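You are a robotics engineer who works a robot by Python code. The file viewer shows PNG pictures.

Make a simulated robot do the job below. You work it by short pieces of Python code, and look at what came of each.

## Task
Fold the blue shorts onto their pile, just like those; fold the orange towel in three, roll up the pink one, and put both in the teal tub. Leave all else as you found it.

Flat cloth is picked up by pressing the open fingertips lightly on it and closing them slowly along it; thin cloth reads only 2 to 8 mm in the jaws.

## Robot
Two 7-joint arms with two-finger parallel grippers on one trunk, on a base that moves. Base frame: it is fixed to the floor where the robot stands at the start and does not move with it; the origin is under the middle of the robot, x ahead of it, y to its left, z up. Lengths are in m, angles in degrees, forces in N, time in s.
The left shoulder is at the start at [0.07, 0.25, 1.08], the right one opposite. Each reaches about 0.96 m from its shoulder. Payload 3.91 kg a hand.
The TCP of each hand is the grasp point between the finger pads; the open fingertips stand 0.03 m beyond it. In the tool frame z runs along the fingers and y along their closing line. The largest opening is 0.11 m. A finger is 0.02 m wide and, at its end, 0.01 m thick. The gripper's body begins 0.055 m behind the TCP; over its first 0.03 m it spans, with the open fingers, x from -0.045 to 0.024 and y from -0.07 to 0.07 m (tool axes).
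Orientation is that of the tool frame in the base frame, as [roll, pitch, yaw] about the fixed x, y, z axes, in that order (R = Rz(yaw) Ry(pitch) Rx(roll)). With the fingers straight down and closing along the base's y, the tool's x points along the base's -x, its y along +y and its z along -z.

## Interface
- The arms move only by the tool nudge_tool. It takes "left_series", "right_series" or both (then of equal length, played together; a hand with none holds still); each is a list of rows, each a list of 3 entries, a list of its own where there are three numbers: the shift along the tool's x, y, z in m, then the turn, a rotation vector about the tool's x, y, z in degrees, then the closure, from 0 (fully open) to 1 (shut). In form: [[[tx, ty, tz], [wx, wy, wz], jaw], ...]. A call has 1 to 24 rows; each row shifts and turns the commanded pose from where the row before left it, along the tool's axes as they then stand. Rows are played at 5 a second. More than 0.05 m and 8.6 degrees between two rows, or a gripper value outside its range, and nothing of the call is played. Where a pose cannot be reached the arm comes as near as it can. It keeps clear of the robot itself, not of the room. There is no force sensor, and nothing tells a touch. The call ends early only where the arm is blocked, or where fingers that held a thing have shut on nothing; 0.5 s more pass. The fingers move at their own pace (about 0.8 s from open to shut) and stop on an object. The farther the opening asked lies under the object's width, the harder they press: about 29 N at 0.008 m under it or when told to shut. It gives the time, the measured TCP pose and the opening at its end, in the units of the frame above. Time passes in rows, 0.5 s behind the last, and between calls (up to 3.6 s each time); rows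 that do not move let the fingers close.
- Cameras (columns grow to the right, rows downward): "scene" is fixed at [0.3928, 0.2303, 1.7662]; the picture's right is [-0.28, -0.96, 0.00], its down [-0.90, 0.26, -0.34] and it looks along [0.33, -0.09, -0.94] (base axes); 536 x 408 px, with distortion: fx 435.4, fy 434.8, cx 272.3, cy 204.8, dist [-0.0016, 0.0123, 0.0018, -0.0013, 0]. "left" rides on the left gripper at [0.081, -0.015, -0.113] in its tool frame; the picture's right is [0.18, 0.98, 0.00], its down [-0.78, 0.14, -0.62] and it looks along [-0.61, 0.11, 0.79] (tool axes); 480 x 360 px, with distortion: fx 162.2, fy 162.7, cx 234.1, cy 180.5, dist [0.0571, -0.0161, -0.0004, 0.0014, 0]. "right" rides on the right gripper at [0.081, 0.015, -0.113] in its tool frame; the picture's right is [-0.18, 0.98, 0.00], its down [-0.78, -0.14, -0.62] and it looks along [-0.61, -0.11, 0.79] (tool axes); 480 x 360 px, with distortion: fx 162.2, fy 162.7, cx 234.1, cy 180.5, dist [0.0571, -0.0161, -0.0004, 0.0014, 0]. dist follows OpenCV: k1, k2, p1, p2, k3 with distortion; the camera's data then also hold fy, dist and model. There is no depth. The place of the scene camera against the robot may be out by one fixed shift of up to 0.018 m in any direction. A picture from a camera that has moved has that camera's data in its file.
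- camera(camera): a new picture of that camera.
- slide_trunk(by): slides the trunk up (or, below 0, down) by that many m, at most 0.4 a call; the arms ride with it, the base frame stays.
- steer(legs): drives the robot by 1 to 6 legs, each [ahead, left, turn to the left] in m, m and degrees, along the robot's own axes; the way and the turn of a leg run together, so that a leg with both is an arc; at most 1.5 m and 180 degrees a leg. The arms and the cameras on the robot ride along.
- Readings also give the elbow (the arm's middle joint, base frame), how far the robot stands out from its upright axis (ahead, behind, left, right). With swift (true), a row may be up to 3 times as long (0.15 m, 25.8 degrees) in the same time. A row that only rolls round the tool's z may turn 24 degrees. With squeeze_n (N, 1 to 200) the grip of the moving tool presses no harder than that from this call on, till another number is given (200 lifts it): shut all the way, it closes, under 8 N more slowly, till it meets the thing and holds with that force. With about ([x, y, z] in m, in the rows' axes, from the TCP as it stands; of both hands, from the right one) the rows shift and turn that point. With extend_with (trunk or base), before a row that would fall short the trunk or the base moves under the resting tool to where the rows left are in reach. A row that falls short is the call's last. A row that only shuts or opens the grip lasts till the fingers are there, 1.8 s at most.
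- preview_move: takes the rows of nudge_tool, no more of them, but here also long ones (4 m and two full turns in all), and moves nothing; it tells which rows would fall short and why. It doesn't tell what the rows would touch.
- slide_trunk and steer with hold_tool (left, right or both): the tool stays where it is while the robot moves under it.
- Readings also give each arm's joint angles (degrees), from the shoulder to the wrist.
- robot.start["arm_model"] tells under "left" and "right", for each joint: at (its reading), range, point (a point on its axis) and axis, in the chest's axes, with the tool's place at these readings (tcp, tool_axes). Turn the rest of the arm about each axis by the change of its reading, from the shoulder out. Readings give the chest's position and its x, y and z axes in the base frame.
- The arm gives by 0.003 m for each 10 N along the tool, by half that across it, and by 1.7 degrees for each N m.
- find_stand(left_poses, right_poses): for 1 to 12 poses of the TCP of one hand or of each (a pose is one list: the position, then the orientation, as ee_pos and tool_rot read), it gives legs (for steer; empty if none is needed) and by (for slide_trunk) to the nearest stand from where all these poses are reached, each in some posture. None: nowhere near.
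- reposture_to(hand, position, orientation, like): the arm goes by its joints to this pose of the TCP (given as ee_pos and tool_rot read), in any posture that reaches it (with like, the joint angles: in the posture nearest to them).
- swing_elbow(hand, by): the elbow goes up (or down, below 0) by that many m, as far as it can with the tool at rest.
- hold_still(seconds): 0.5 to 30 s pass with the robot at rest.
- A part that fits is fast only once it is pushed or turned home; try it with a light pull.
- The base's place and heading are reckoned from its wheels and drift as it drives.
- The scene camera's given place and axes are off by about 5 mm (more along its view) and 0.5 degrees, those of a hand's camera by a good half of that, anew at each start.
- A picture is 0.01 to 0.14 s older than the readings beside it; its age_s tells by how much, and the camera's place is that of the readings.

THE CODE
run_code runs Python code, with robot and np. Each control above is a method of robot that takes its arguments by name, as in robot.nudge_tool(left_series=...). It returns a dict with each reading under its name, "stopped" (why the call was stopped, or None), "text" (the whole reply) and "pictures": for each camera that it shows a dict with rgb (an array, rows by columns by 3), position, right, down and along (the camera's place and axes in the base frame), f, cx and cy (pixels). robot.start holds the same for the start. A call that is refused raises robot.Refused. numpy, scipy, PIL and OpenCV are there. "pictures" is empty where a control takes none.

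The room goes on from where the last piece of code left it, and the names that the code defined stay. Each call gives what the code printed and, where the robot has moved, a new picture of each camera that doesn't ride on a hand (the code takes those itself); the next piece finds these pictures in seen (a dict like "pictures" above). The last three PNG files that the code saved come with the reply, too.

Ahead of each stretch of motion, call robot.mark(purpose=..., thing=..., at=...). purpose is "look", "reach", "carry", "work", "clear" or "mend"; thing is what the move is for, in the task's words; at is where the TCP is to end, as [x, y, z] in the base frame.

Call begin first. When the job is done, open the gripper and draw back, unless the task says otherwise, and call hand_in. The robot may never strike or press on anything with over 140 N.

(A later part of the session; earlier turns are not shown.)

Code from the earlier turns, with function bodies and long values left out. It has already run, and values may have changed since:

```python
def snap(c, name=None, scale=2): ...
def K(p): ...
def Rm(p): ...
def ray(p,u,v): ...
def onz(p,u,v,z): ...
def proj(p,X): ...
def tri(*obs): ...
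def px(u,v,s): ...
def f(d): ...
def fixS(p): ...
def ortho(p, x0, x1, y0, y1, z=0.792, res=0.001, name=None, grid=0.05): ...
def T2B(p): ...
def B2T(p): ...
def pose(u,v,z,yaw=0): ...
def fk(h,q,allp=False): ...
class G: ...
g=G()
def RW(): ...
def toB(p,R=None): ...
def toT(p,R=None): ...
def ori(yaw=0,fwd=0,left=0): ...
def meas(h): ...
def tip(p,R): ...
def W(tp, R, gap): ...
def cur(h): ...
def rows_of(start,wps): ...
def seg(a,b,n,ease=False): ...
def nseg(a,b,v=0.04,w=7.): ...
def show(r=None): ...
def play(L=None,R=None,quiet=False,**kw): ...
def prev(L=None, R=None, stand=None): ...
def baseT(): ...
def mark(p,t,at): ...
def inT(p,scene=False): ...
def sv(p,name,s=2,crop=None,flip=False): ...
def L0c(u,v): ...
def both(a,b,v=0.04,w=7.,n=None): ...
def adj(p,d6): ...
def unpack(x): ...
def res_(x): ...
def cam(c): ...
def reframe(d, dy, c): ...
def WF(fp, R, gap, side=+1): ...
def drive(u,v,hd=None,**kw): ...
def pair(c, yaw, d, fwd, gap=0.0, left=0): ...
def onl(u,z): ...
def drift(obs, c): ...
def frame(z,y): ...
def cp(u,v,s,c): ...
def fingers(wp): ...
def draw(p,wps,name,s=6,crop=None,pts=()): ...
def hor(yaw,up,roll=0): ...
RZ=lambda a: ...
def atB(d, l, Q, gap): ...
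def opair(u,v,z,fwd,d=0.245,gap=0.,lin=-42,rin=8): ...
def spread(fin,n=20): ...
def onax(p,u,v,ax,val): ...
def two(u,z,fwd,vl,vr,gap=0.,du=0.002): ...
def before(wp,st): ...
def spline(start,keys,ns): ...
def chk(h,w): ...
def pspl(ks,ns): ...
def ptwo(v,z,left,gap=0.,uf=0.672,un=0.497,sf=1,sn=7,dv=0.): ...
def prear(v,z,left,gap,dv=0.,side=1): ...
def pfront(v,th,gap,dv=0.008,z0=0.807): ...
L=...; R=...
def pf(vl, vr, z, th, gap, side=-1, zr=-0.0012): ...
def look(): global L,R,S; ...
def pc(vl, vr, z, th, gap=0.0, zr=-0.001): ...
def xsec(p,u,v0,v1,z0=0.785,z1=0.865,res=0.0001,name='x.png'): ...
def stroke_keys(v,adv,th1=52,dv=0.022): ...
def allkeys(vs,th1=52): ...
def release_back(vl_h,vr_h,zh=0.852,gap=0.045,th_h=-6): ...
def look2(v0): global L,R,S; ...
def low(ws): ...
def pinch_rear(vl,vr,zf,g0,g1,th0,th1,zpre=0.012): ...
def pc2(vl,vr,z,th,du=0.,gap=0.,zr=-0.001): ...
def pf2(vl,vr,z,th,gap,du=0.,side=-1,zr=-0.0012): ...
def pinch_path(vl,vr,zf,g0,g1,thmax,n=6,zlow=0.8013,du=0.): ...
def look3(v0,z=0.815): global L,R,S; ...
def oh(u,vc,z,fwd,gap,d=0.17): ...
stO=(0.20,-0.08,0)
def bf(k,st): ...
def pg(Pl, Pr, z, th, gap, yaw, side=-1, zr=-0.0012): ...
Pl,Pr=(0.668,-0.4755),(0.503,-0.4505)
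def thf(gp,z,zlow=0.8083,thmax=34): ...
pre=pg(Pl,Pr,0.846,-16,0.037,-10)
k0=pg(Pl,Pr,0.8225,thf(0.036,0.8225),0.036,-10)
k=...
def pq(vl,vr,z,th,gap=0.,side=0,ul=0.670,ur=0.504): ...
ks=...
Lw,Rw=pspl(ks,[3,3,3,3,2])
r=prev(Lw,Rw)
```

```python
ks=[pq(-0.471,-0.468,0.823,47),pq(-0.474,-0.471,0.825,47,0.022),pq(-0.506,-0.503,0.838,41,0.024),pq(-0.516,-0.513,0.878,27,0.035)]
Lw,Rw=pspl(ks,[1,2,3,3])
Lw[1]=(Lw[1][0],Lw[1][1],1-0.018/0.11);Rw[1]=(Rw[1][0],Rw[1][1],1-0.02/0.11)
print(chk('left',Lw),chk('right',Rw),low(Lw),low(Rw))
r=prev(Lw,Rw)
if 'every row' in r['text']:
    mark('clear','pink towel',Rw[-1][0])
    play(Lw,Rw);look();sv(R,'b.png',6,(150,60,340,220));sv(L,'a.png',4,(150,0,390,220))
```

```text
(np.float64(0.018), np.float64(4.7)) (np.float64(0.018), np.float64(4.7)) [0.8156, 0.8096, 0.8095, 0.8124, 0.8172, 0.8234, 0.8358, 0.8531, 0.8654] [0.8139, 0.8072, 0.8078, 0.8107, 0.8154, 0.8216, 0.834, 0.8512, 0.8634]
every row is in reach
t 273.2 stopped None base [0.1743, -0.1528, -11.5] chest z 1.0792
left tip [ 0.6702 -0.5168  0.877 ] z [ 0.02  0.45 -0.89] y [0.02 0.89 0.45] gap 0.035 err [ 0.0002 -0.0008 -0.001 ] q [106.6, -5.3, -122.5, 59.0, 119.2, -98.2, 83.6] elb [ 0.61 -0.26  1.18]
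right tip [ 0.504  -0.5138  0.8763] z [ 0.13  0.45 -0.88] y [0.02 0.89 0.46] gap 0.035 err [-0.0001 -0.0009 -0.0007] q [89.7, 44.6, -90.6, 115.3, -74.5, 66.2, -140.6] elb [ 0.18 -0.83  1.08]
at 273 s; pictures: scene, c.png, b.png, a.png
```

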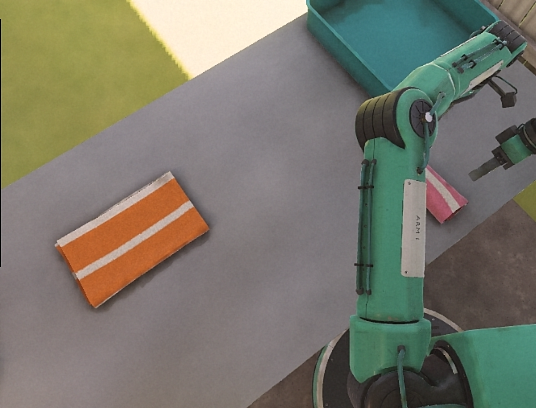

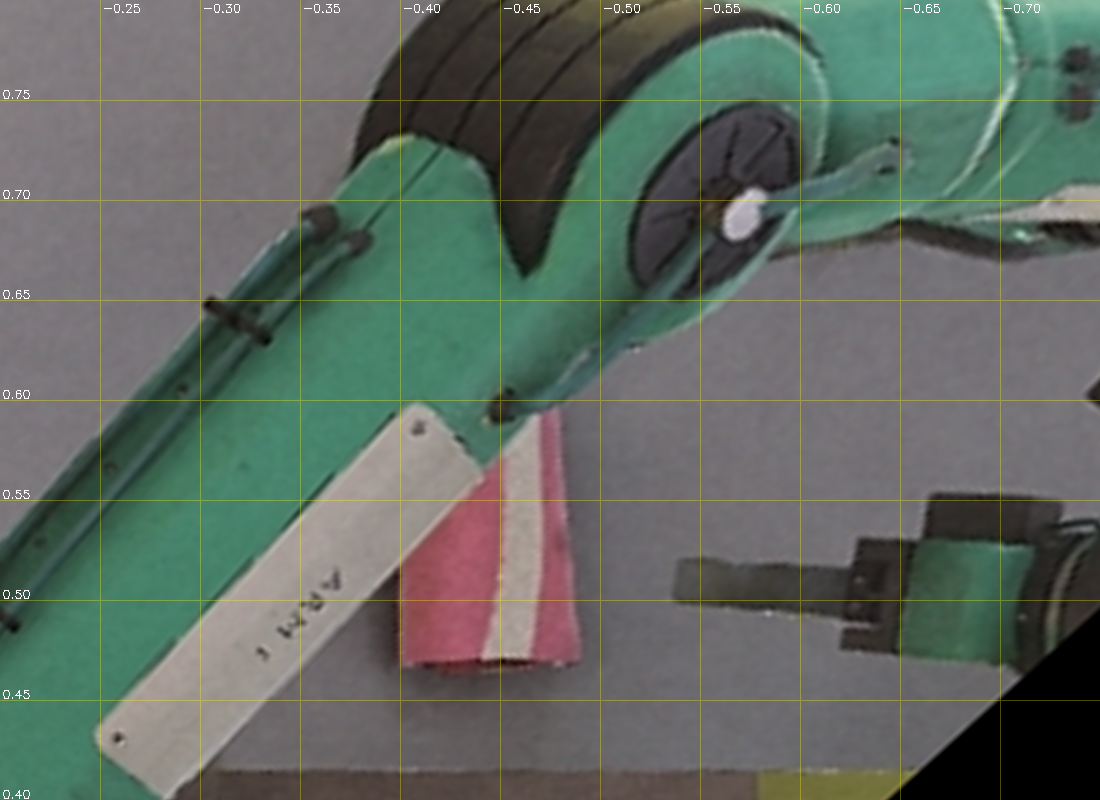

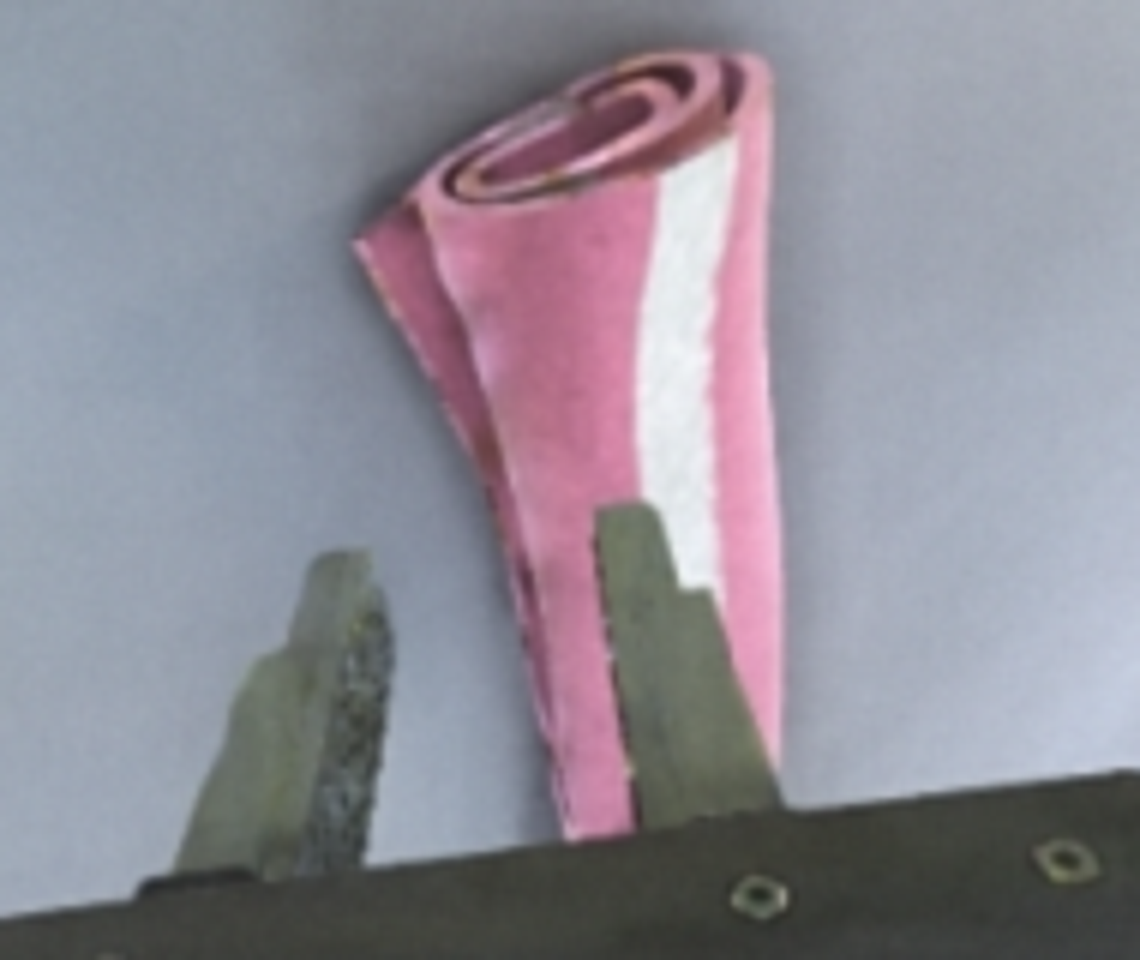

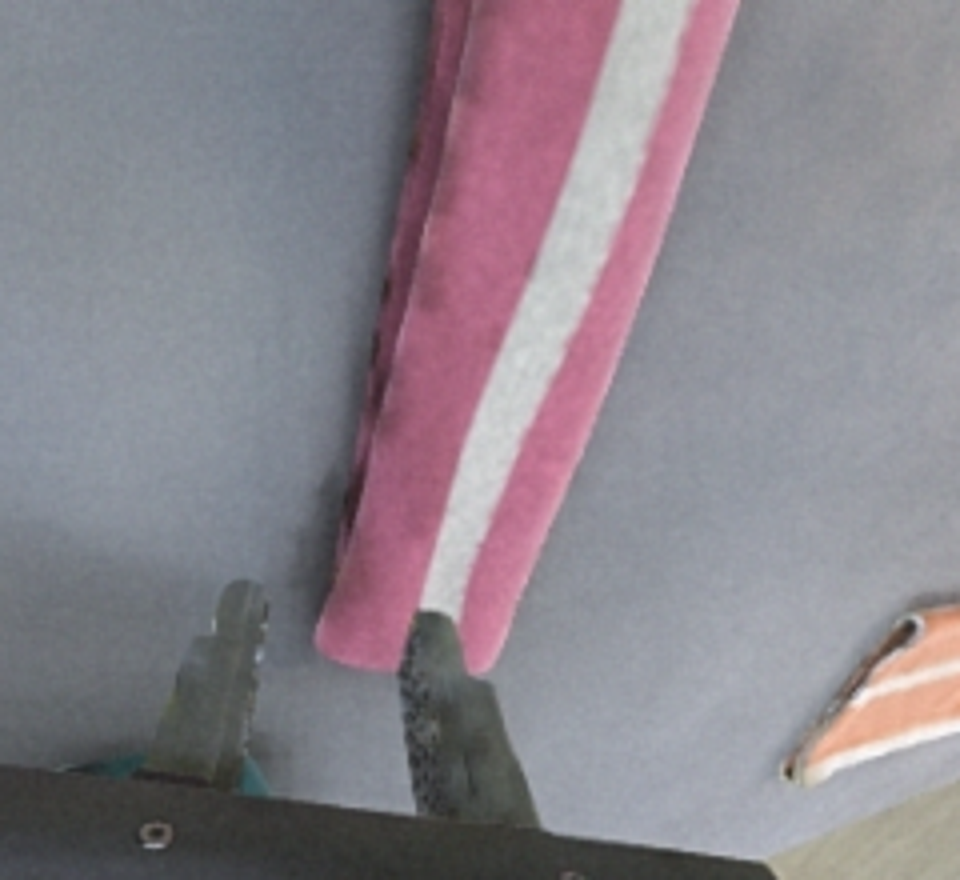

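```python
S0=cam('scene')
hov=bf(oh(0.765,0.188,0.91,15,0.062,d=0.17),stO)
mid=tuple((lambda a,b:seg(a,b,4)[0])(cur(h),hov[i]) for i,h in enumerate(('left','right')))
mid=tuple((m[0]+[0,0,0.018],m[1],m[2]) for m in mid)
Lw,Rw=pspl([mid,hov],[4,12])
print(chk('left',Lw),chk('right',Rw),low(Lw),low(Rw))
r=prev(Lw,Rw)
if 'every row' in r['text'] and max(chk('left',Lw)[1],chk('right',Rw)[1])<8.55:
    mark('reach','orange towel',(0.765,0.188,0.94))
    if play(Lw,Rw):
        drive(*stO)
        S=cam('scene');L=cam('left');R=cam('right')
        sv(L,'a.png',2);sv(R,'b.png',2)
        ortho(S,0.4,0.8,-0.7,-0.2,z=0.82,res=0.0005,name='c.png')
```

```text
(np.float64(0.027), np.float64(7.5)) (np.float64(0.021), np.float64(7.3)) [0.8717, 0.8798, 0.8871, 0.8908, 0.8918, 0.8927, 0.8936, 0.8944, 0.8951, 0.8959, 0.8966, 0.8972, 0.8978, 0.8984, 0.8989, 0.8994] [0.8697, 0.878, 0.8854, 0.8894, 0.8906, 0.8917, 0.8927, 0.8936, 0.8944, 0.8951, 0.8958, 0.8966, 0.8973, 0.898, 0.8987, 0.8994]
every row is in reach
t 277.6 stopped None base [0.1743, -0.1528, -11.5] chest z 1.0793
left tip [ 0.787  -0.1855  0.9096] z [ 0.23 -0.14 -0.96] y [ 0.83 -0.49  0.26] gap 0.0619 err [-0.0005 -0.0009 -0.0005] q [123.7, 63.6, -124.0, 115.1, 89.8, -70.7, -40.8] elb [0.63 0.2  1.18]
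right tip [ 0.7011 -0.3313  0.9107] z [ 0.23 -0.13 -0.97] y [ 0.83 -0.49  0.26] gap 0.0619 err [-0.0003 -0.0002  0.0007] q [103.2, -6.5, -98.2, 80.7, -90.9, 81.5, -2.8] elb [ 0.42 -0.59  1.17]
[0.0441309818643447, 0.14045043166719737, 30.45295533887402]
t 279.8 stopped None base [0.2055, -0.013, 18.5] chest z 1.0794
left tip [0.769 0.269 0.909] z [ 0.26 -0.   -0.97] y [ 0.97 -0.    0.26] gap 0.0619 err None q [123.6, 63.6, -124.0, 114.9, 90.0, -70.8, -40.9] elb [0.44 0.52 1.18]
right tip [0.7676 0.0993 0.9105] z [ 0.26  0.   -0.97] y [ 0.97 -0.    0.26] gap 0.0619 err None q [103.2, -6.5, -98.2, 80.7, -90.9, 81.5, -2.8] elb [ 0.65 -0.27  1.17]
[ 0.196 -0.08  -0.453]
at 280 s; pictures: scene, a.png, b.png, c.png
```

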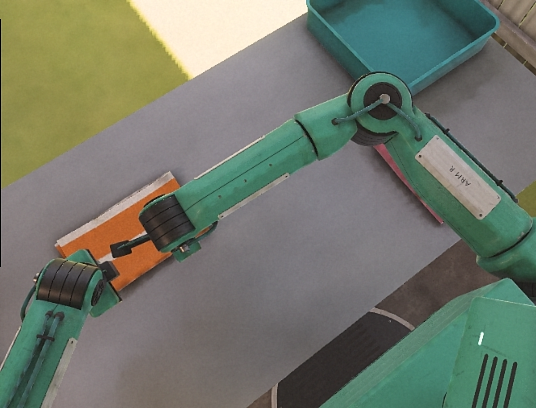

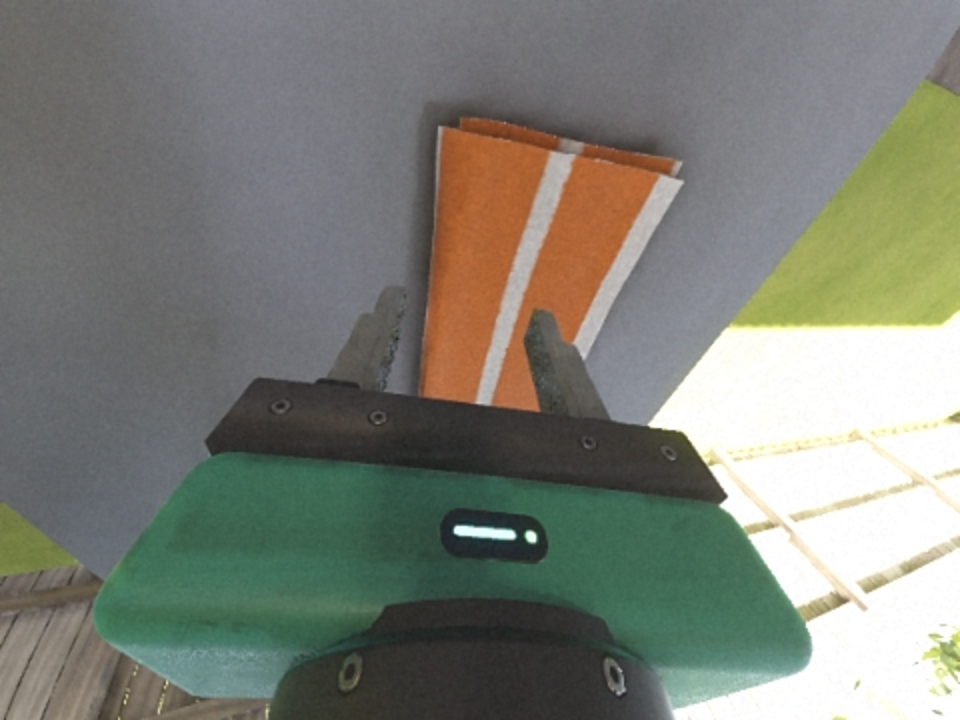

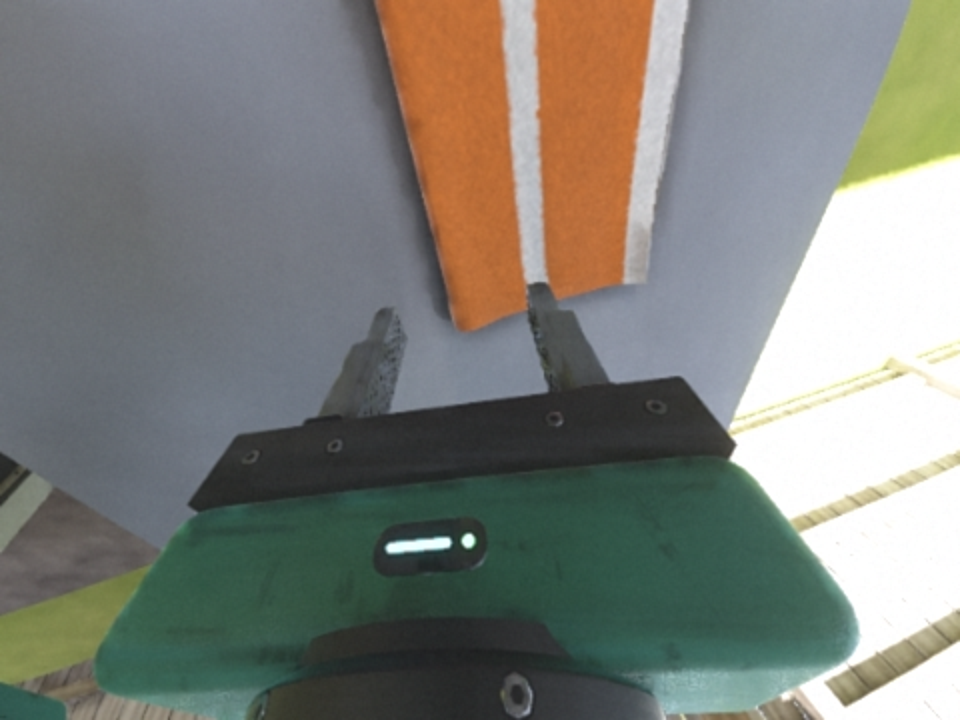

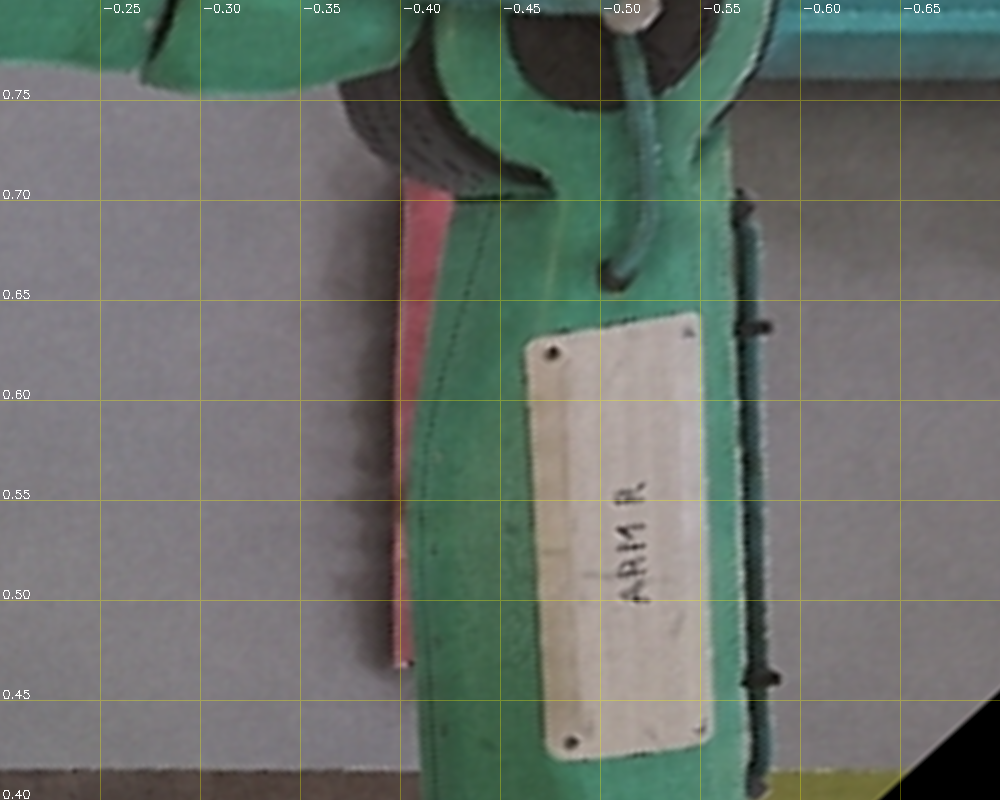

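```python
ortho(L,0.72,1.0,0.15,0.38,z=0.81,res=0.0003,name='a.png')
ortho(R,0.72,1.0,0.0,0.23,z=0.81,res=0.0003,name='b.png')
ortho(S0,0.72,1.0,0.0,0.38,z=0.81,res=0.0004,name='c.png')
```

```text
at 280 s; pictures: a.png, b.png, c.png
```

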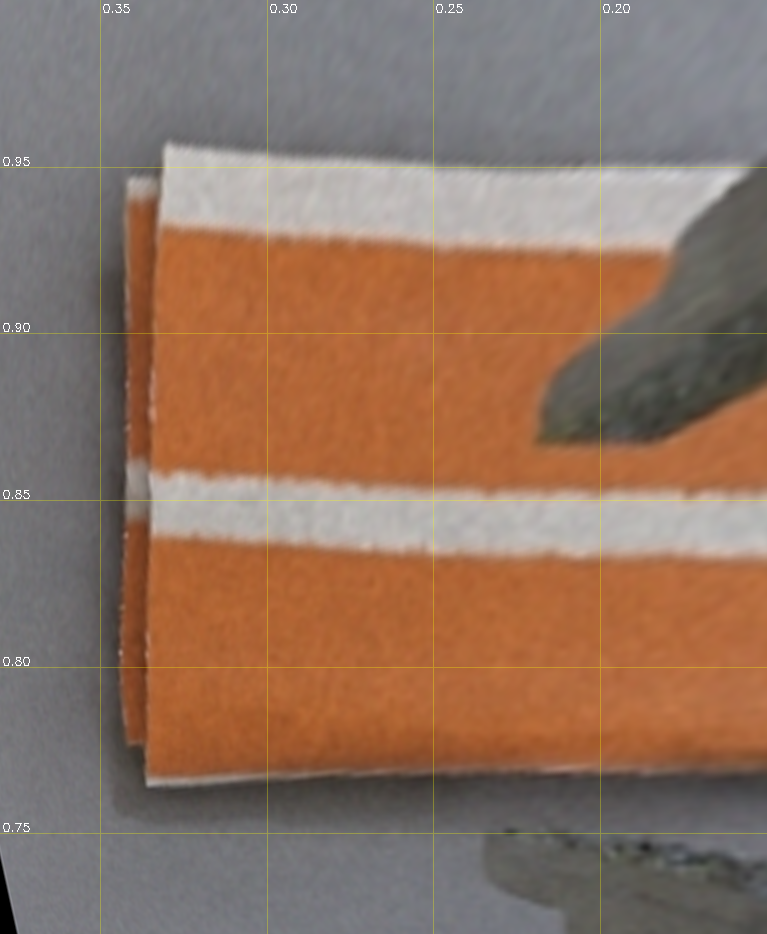

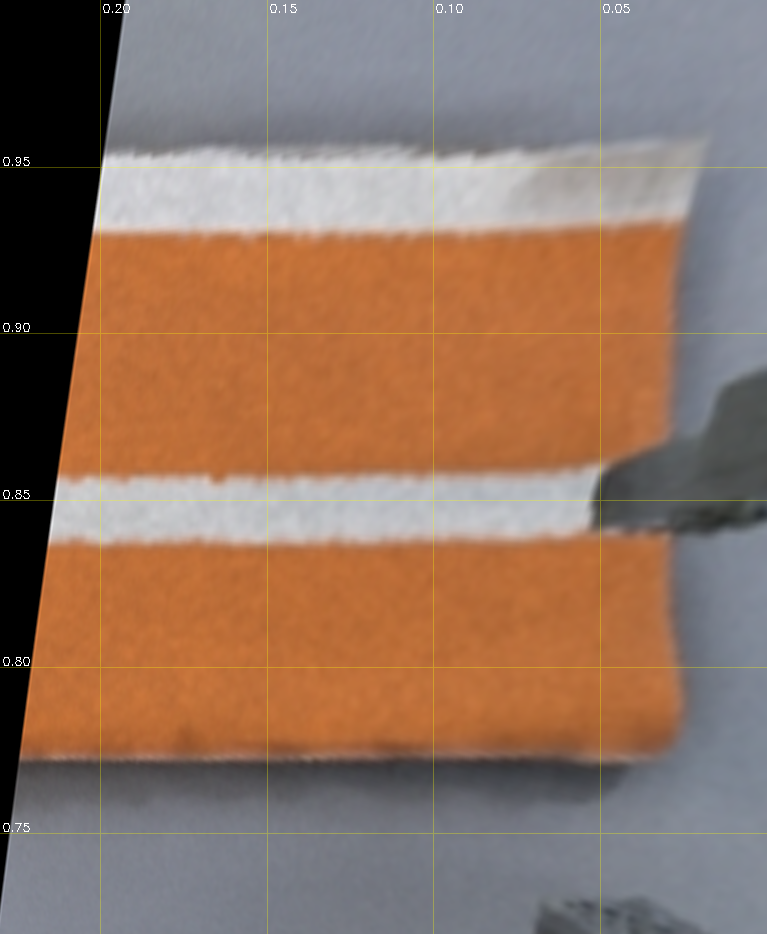

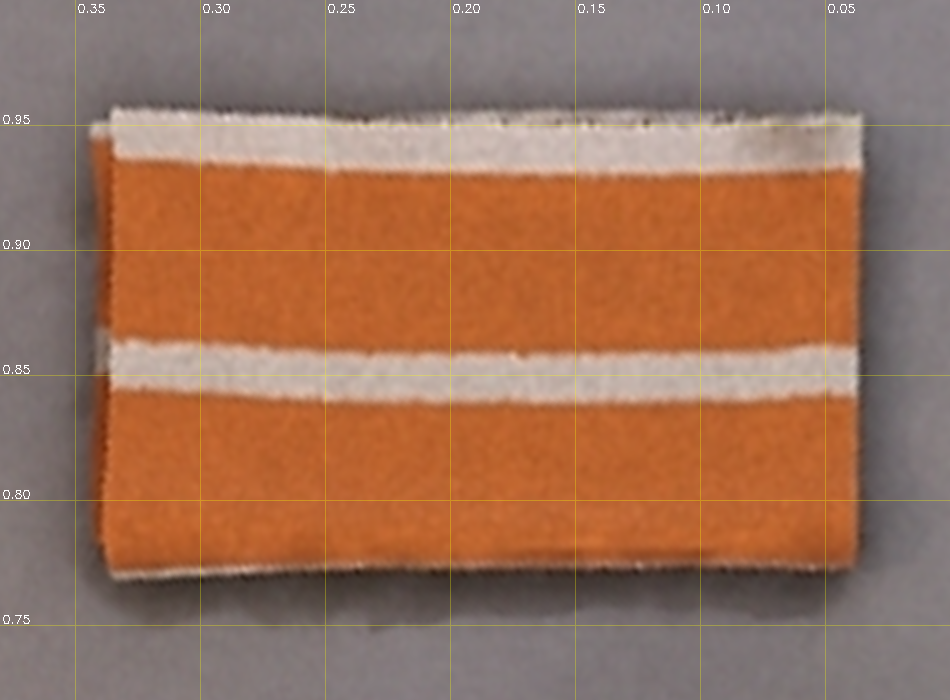

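```python
def of(ul,ur,z,fwd,gap,vc=0.189,d=0.17,side=1,zr=-0.0012):
    Q=ori(-90,fwd,0)
    return WF([ul,vc+d/2,z],Q,gap,side),WF([ur,vc-d/2,z+zr],Q,gap,side)
def tho(gp,z,zlow=0.8012,thmax=28): return min(thmax,np.degrees(np.arcsin(np.clip((z-zlow)/(gp+0.01),0,1))))
ul,ur=0.811,0.816
pre=of(ul-0.002,ur-0.002,0.84,11,0.055);k0=of(ul,ur,0.8108,tho(0.053,0.8108),0.053)
Lw,Rw=pspl([pre,k0],[3,3])
for i in range(1,8):
    t=i/7;gp=0.053-0.039*t;z=0.8108-0.0003*t
    k=of(ul,ur,z,tho(gp,z),gp);Lw.append(k[0]);Rw.append(k[1])
for w in (Lw,Rw): w+= [(w[-1][0],w[-1][1],1.0)]
print(chk('left',Lw),chk('right',Rw),low(Lw),low(Rw))
r=prev(Lw,Rw)
if 'every row' in r['text']:
    mark('reach','orange towel',Rw[-1][0])
    play(Lw,Rw)
    S=cam('scene');L=cam('left');R=cam('right')
    sv(L,'a.png',4,(120,20,400,220));sv(R,'b.png',4,(120,20,400,220))
```

```text
(np.float64(0.029), np.float64(4.4)) (np.float64(0.031), np.float64(4.4)) [0.8756, 0.8479, 0.8276, 0.8157, 0.8066, 0.8012, 0.8012, 0.8012, 0.8012, 0.8012, 0.8012, 0.8012, 0.8012, 0.8039] [0.8761, 0.8473, 0.8264, 0.8144, 0.8054, 0.8, 0.8, 0.8, 0.8, 0.8, 0.8, 0.8, 0.8, 0.8027]
every row is in reach
t 283.7 stopped None base [0.2056, -0.0131, 18.5] chest z 1.0804
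left tip [0.8048 0.2724 0.8097] z [ 0.39 -0.   -0.92] y [ 0.92 -0.    0.39] gap 0.008 err [ 0.0001 -0.0015  0.0019] q [106.6, 63.6, -120.9, 112.8, 70.6, -57.9, -34.0] elb [0.46 0.52 1.13]
right tip [0.8092 0.1031 0.8077] z [ 0.39  0.   -0.92] y [0.92 0.   0.39] gap 0.0072 err [-0.0004 -0.001   0.0012] q [95.9, -9.2, -107.5, 76.7, -103.8, 71.8, 0.3] elb [ 0.66 -0.25  1.12]
at 284 s; pictures: scene, a.png, b.png
```

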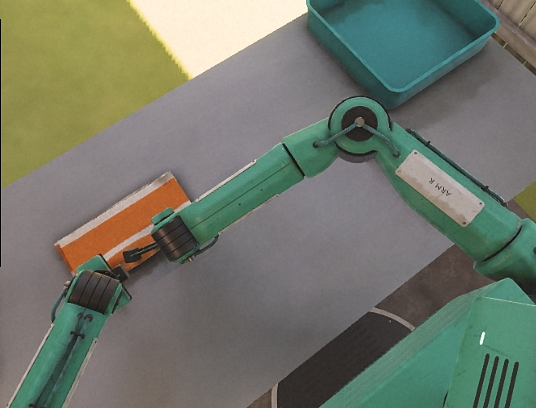

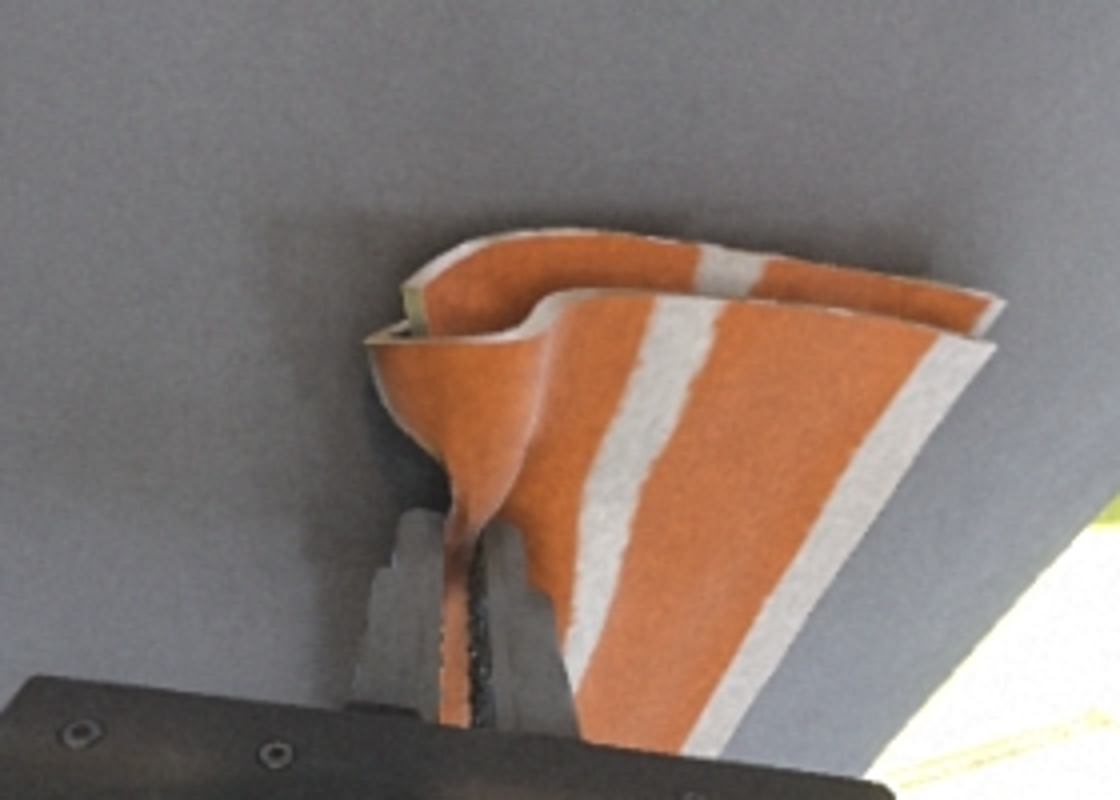

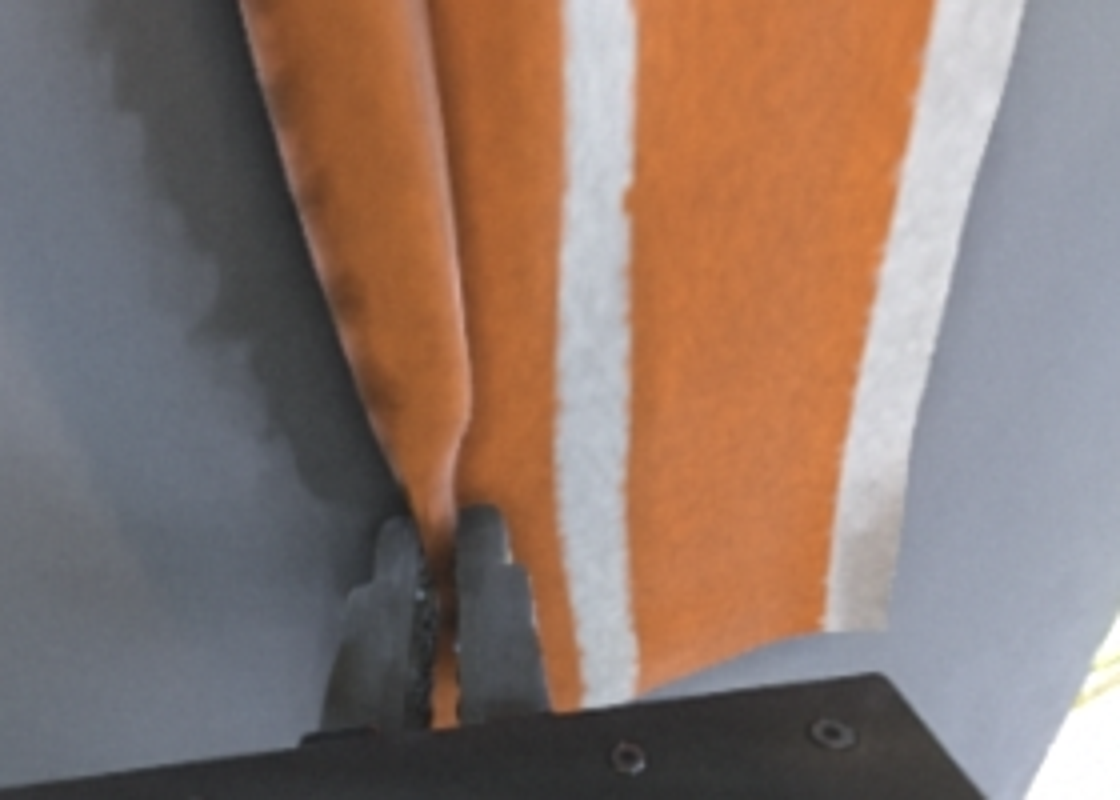

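```python
ortho(L,0.74,1.0,0.2,0.38,z=0.81,res=0.00025,name='a.png')
ortho(R,0.74,1.0,0.0,0.2,z=0.81,res=0.00025,name='b.png')
sv(L,'c.png',10,(195,65,295,165))
```

```text
at 284 s; pictures: a.png, b.png, c.png
```

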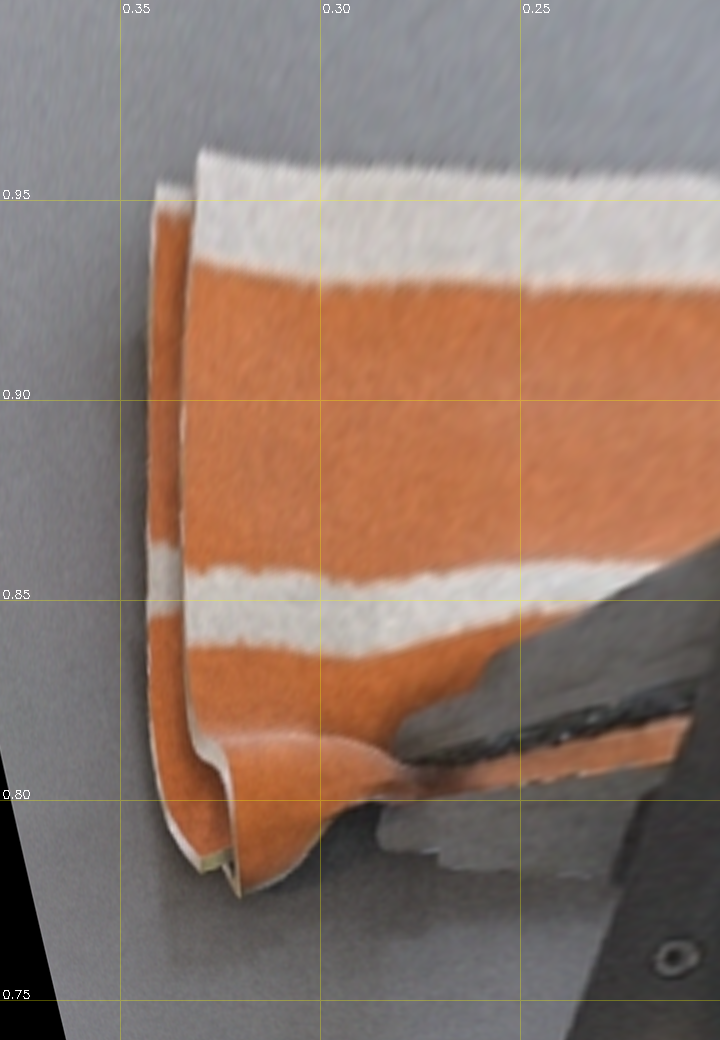

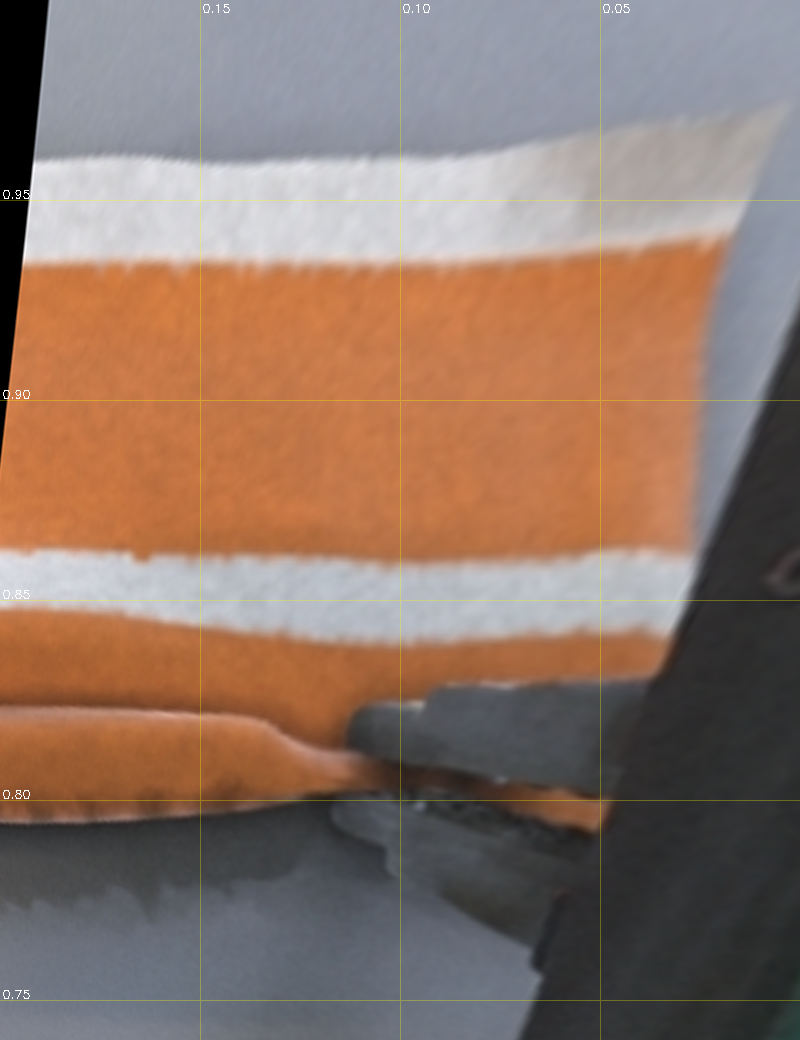

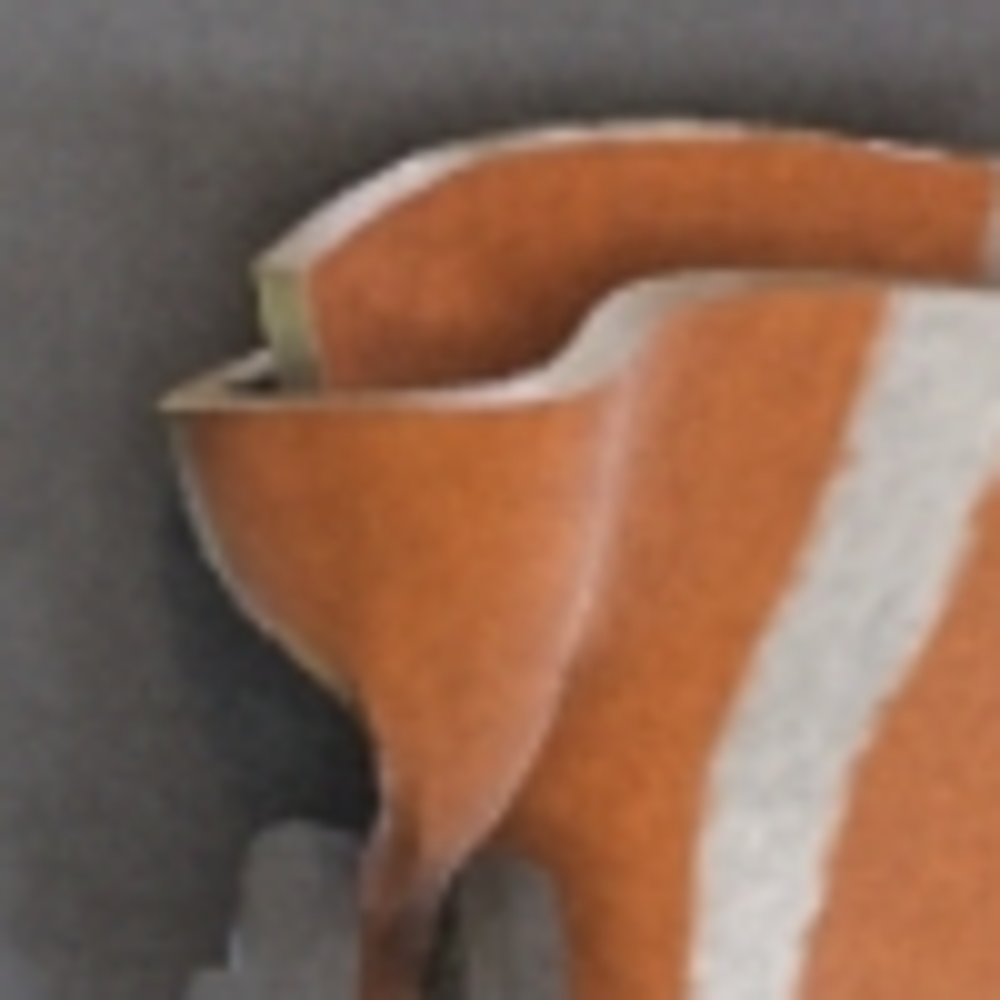

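```python
def oc(u,vc,z,fwd,gap=0.,yaw=0.,d=0.17):
    Z=RZ(yaw);Q=Z@ori(-90,fwd,0);c=np.array([u,vc,z])
    return W(c+Z@np.array([-0.002,d/2,0]),Q,gap),W(c+Z@np.array([0.002,-d/2,-0.001]),Q,gap)
ks=[oc(0.825,0.189,0.865,26),oc(0.88,0.185,0.935,31),oc(0.905,0.16,0.99,36)]
Lw,Rw=pspl(ks,[3,3,3])
print(chk('left',Lw),chk('right',Rw))
r=prev(Lw,Rw)
if 'every row' in r['text']:
    mark('carry','orange towel',Rw[-1][0])
    play(Lw,Rw)
    S=cam('scene');L=cam('left');R=cam('right')
    sv(L,'a.png',4,(120,20,400,220));sv(R,'b.png',4,(120,20,400,220));sv(S,'c.png',4,(30,130,280,330))
```

```text
(np.float64(0.032), np.float64(1.7)) (np.float64(0.032), np.float64(1.7))
every row is in reach
t 285.9 stopped None base [0.2056, -0.0131, 18.5] chest z 1.0793
left tip [0.9035 0.2435 0.9905] z [ 0.59 -0.   -0.81] y [ 0.81 -0.    0.59] gap 0.0068 err [ 0.0005 -0.0015  0.0004] q [117.5, 55.6, -112.5, 103.0, 77.0, -62.6, -38.2] elb [0.49 0.49 1.18]
right tip [0.9068 0.0743 0.9892] z [ 0.59  0.   -0.81] y [0.81 0.   0.59] gap 0.0072 err [-0.0002 -0.0007  0.0002] q [108.7, -5.7, -101.9, 70.5, -103.6, 74.6, -10.5] elb [ 0.64 -0.27  1.2 ]
at 286 s; pictures: scene, a.png, b.png, c.png
```

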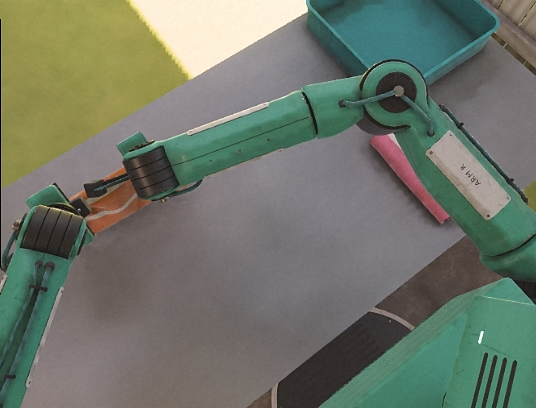

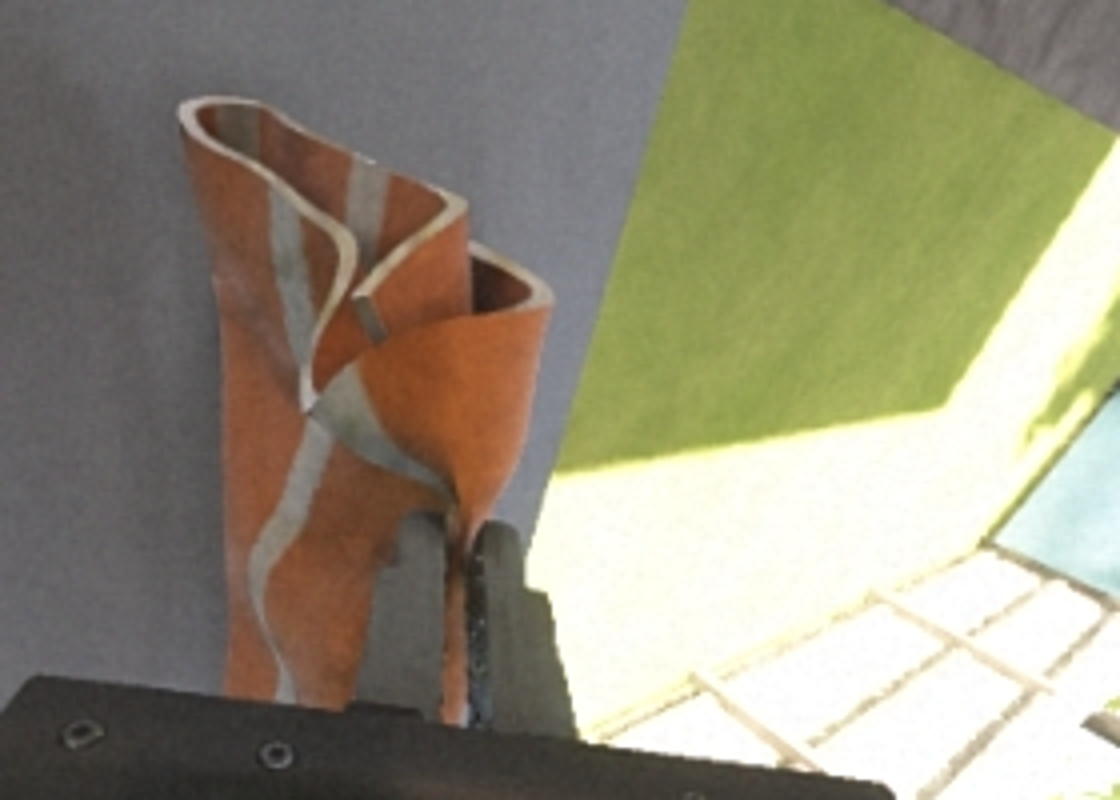

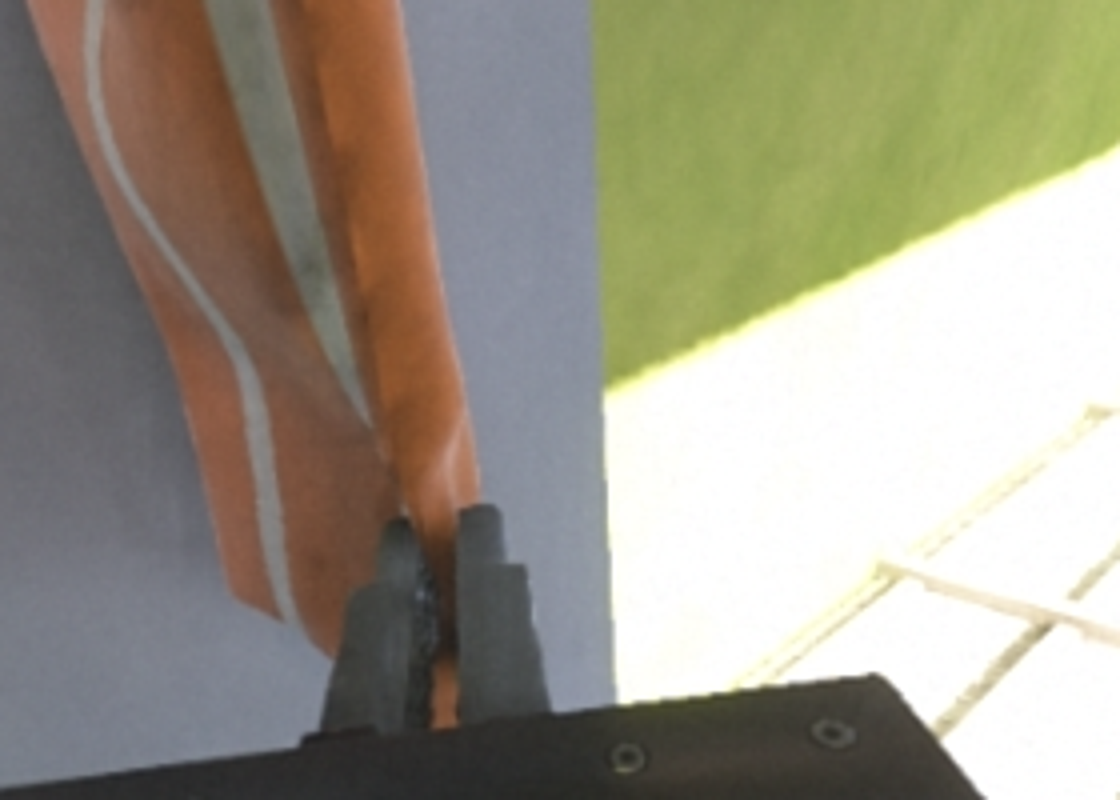

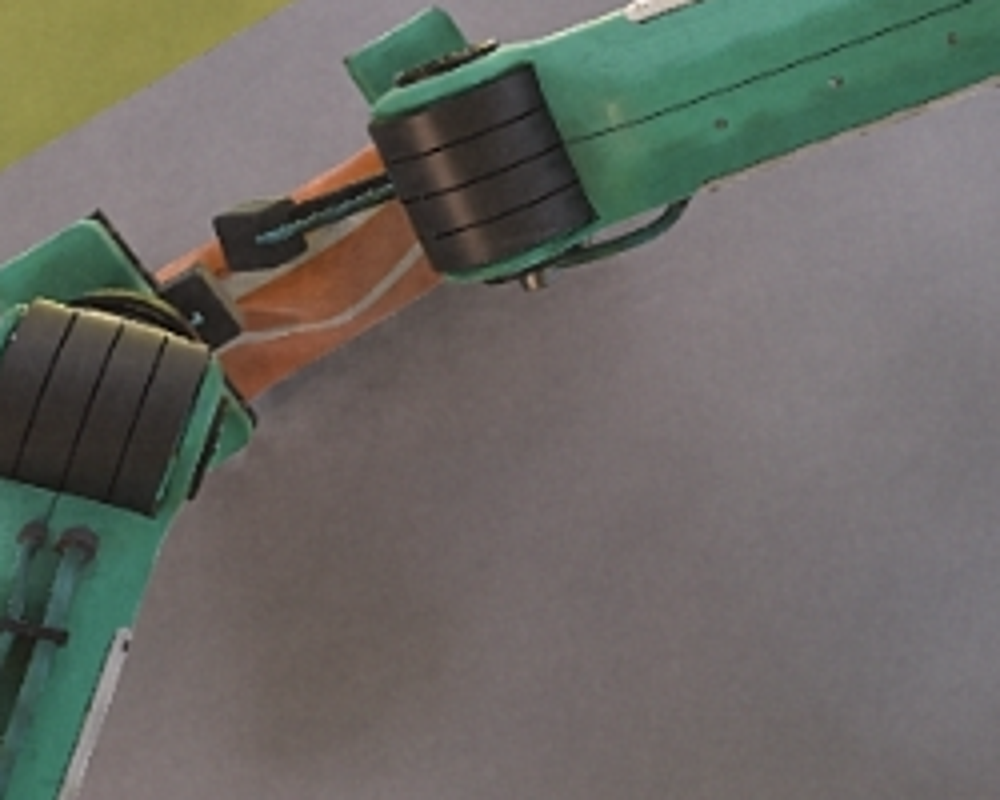

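```python
for q in [(180,112),(215,97),(365,295),(308,410),(468,205),(552,297),(470,243)]:
    print(q,[onax(L,*cp(q[0],q[1],4,(120,20)),1,v).round(3)[[0,2]] for v in (0.295,0.305,0.312)])
for q in [(230,595),(330,655)]:
    print(q,[onax(R,*cp(q[0],q[1],4,(120,20)),1,v).round(3)[[0,2]] for v in (0.005,0.015)])
stT=(0.24,-0.50,-10)
cy=bf(oc(0.98,-0.687,1.085,45),stT)
print([tip(k[0],k[1]).round(3) for k in cy])
mid=tuple(seg(cur(h),cy[i],2)[0] for i,h in enumerate(('left','right')))
mid=tuple((m[0]+[0,0,0.02],m[1],m[2]) for m in mid)
Lw,Rw=pspl([mid,cy],[5,5])
print(chk('left',Lw),chk('right',Rw),[round(float(np.linalg.norm(tip(*a[:2])-tip(*b[:2]))),4) for a,b in zip(Lw,Rw)])
rest=[bf(k,stT) for k in [oc(1.08,-0.687,1.0,45),oc(1.05,-0.687,0.92,42),oc(0.935,-0.687,0.82,40),oc(0.89,-0.687,0.93,30,0.03)]]
r=prev(Lw+[k[0] for k in rest],Rw+[k[1] for k in rest])
```

```text
(180, 112) [array([1.005, 0.5  ]), array([0.937, 0.704]), array([0.89 , 0.848])]
(215, 97) [array([1.19 , 0.069]), array([1.059, 0.422]), array([0.967, 0.669])]
(365, 295) [array([0.884, 0.967]), array([0.858, 1.011]), array([0.839, 1.042])]
(308, 410) [array([0.844, 1.023]), array([0.831, 1.048]), array([0.823, 1.066])]
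(468, 205) [array([1.05 , 0.782]), array([0.966, 0.89 ]), array([0.908, 0.965])]
(552, 297) [array([0.944, 0.96 ]), array([0.897, 1.007]), array([0.864, 1.039])]
(470, 243) [array([0.968, 0.892]), array([0.913, 0.962]), array([0.874, 1.011])]
(230, 595) [array([0.879, 0.828]), array([0.876, 0.847])]
(330, 655) [array([0.891, 0.908]), array([0.887, 0.922])]
[array([ 0.941, -0.059,  1.085]), array([ 0.973, -0.226,  1.084])]
(np.float64(0.037), np.float64(1.3)) (np.float64(0.038), np.float64(1.3)) [0.1699, 0.1697, 0.1696, 0.1695, 0.1695, 0.1695, 0.1696, 0.1697, 0.1699, 0.17]
every row is in reach
at 289 s; pictures: scene
```

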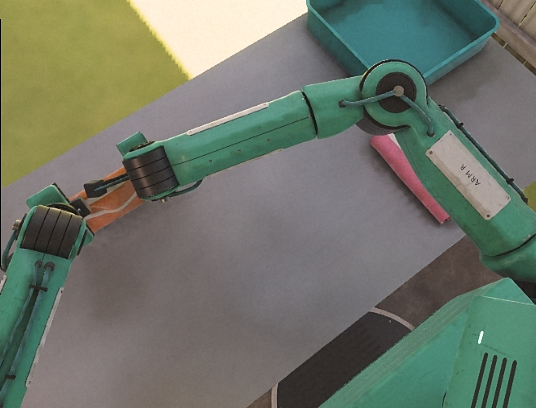

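```python
mark('carry','orange towel',(0.98,-0.687,1.11))
if play(Lw,Rw):
    L=cam('left');sv(L,'d.png',4,(120,20,400,220))
    print(g.st['left_finger_gap'],g.st['right_finger_gap'])
    if min(g.st['left_finger_gap'],g.st['right_finger_gap'])>0.004:
        drive(*stT)
    S=cam('scene');L=cam('left');R=cam('right')
    sv(L,'a.png',2);sv(R,'b.png',2);sv(S,'c.png',4,(286,0,536,240))
```

```text
t 292.3 stopped None base [0.2056, -0.0131, 18.5] chest z 1.0792
left tip [ 0.941  -0.0608  1.0855] z [ 0.7   0.11 -0.71] y [0.7  0.12 0.71] gap 0.0068 err [-0.0002 -0.002   0.0005] q [120.2, 13.9, -107.3, 85.3, 74.8, -75.3, -6.2] elb [0.62 0.24 1.27]
right tip [ 0.9731 -0.2273  1.0831] z [ 0.7   0.12 -0.7 ] y [0.7  0.11 0.71] gap 0.0072 err [-0.0003 -0.0016 -0.001 ] q [114.0, 33.8, -101.0, 89.6, -104.8, 62.0, -37.3] elb [ 0.58 -0.54  1.22]
0.0068 0.0072
[0.08168574300602034, -0.41425123823359716, -9.54704466112598]
t 295.5 stopped None base [0.3895, -0.3904, 8.8] chest z 1.0795
left tip [ 0.9791 -0.603   1.0858] z [ 0.71 -0.   -0.71] y [0.71 0.   0.71] gap 0.0068 err None q [120.1, 14.0, -107.3, 85.4, 74.7, -75.3, -6.0] elb [ 0.71 -0.25  1.27]
right tip [ 0.982  -0.7729  1.084 ] z [ 0.71  0.   -0.71] y [0.71 0.   0.71] gap 0.0068 err None q [114.0, 33.8, -100.8, 89.5, -104.3, 61.9, -38.2] elb [ 0.54 -1.02  1.22]
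[  0.248  -0.497 -10.153]
at 296 s; pictures: scene, a.png, b.png, c.png
```

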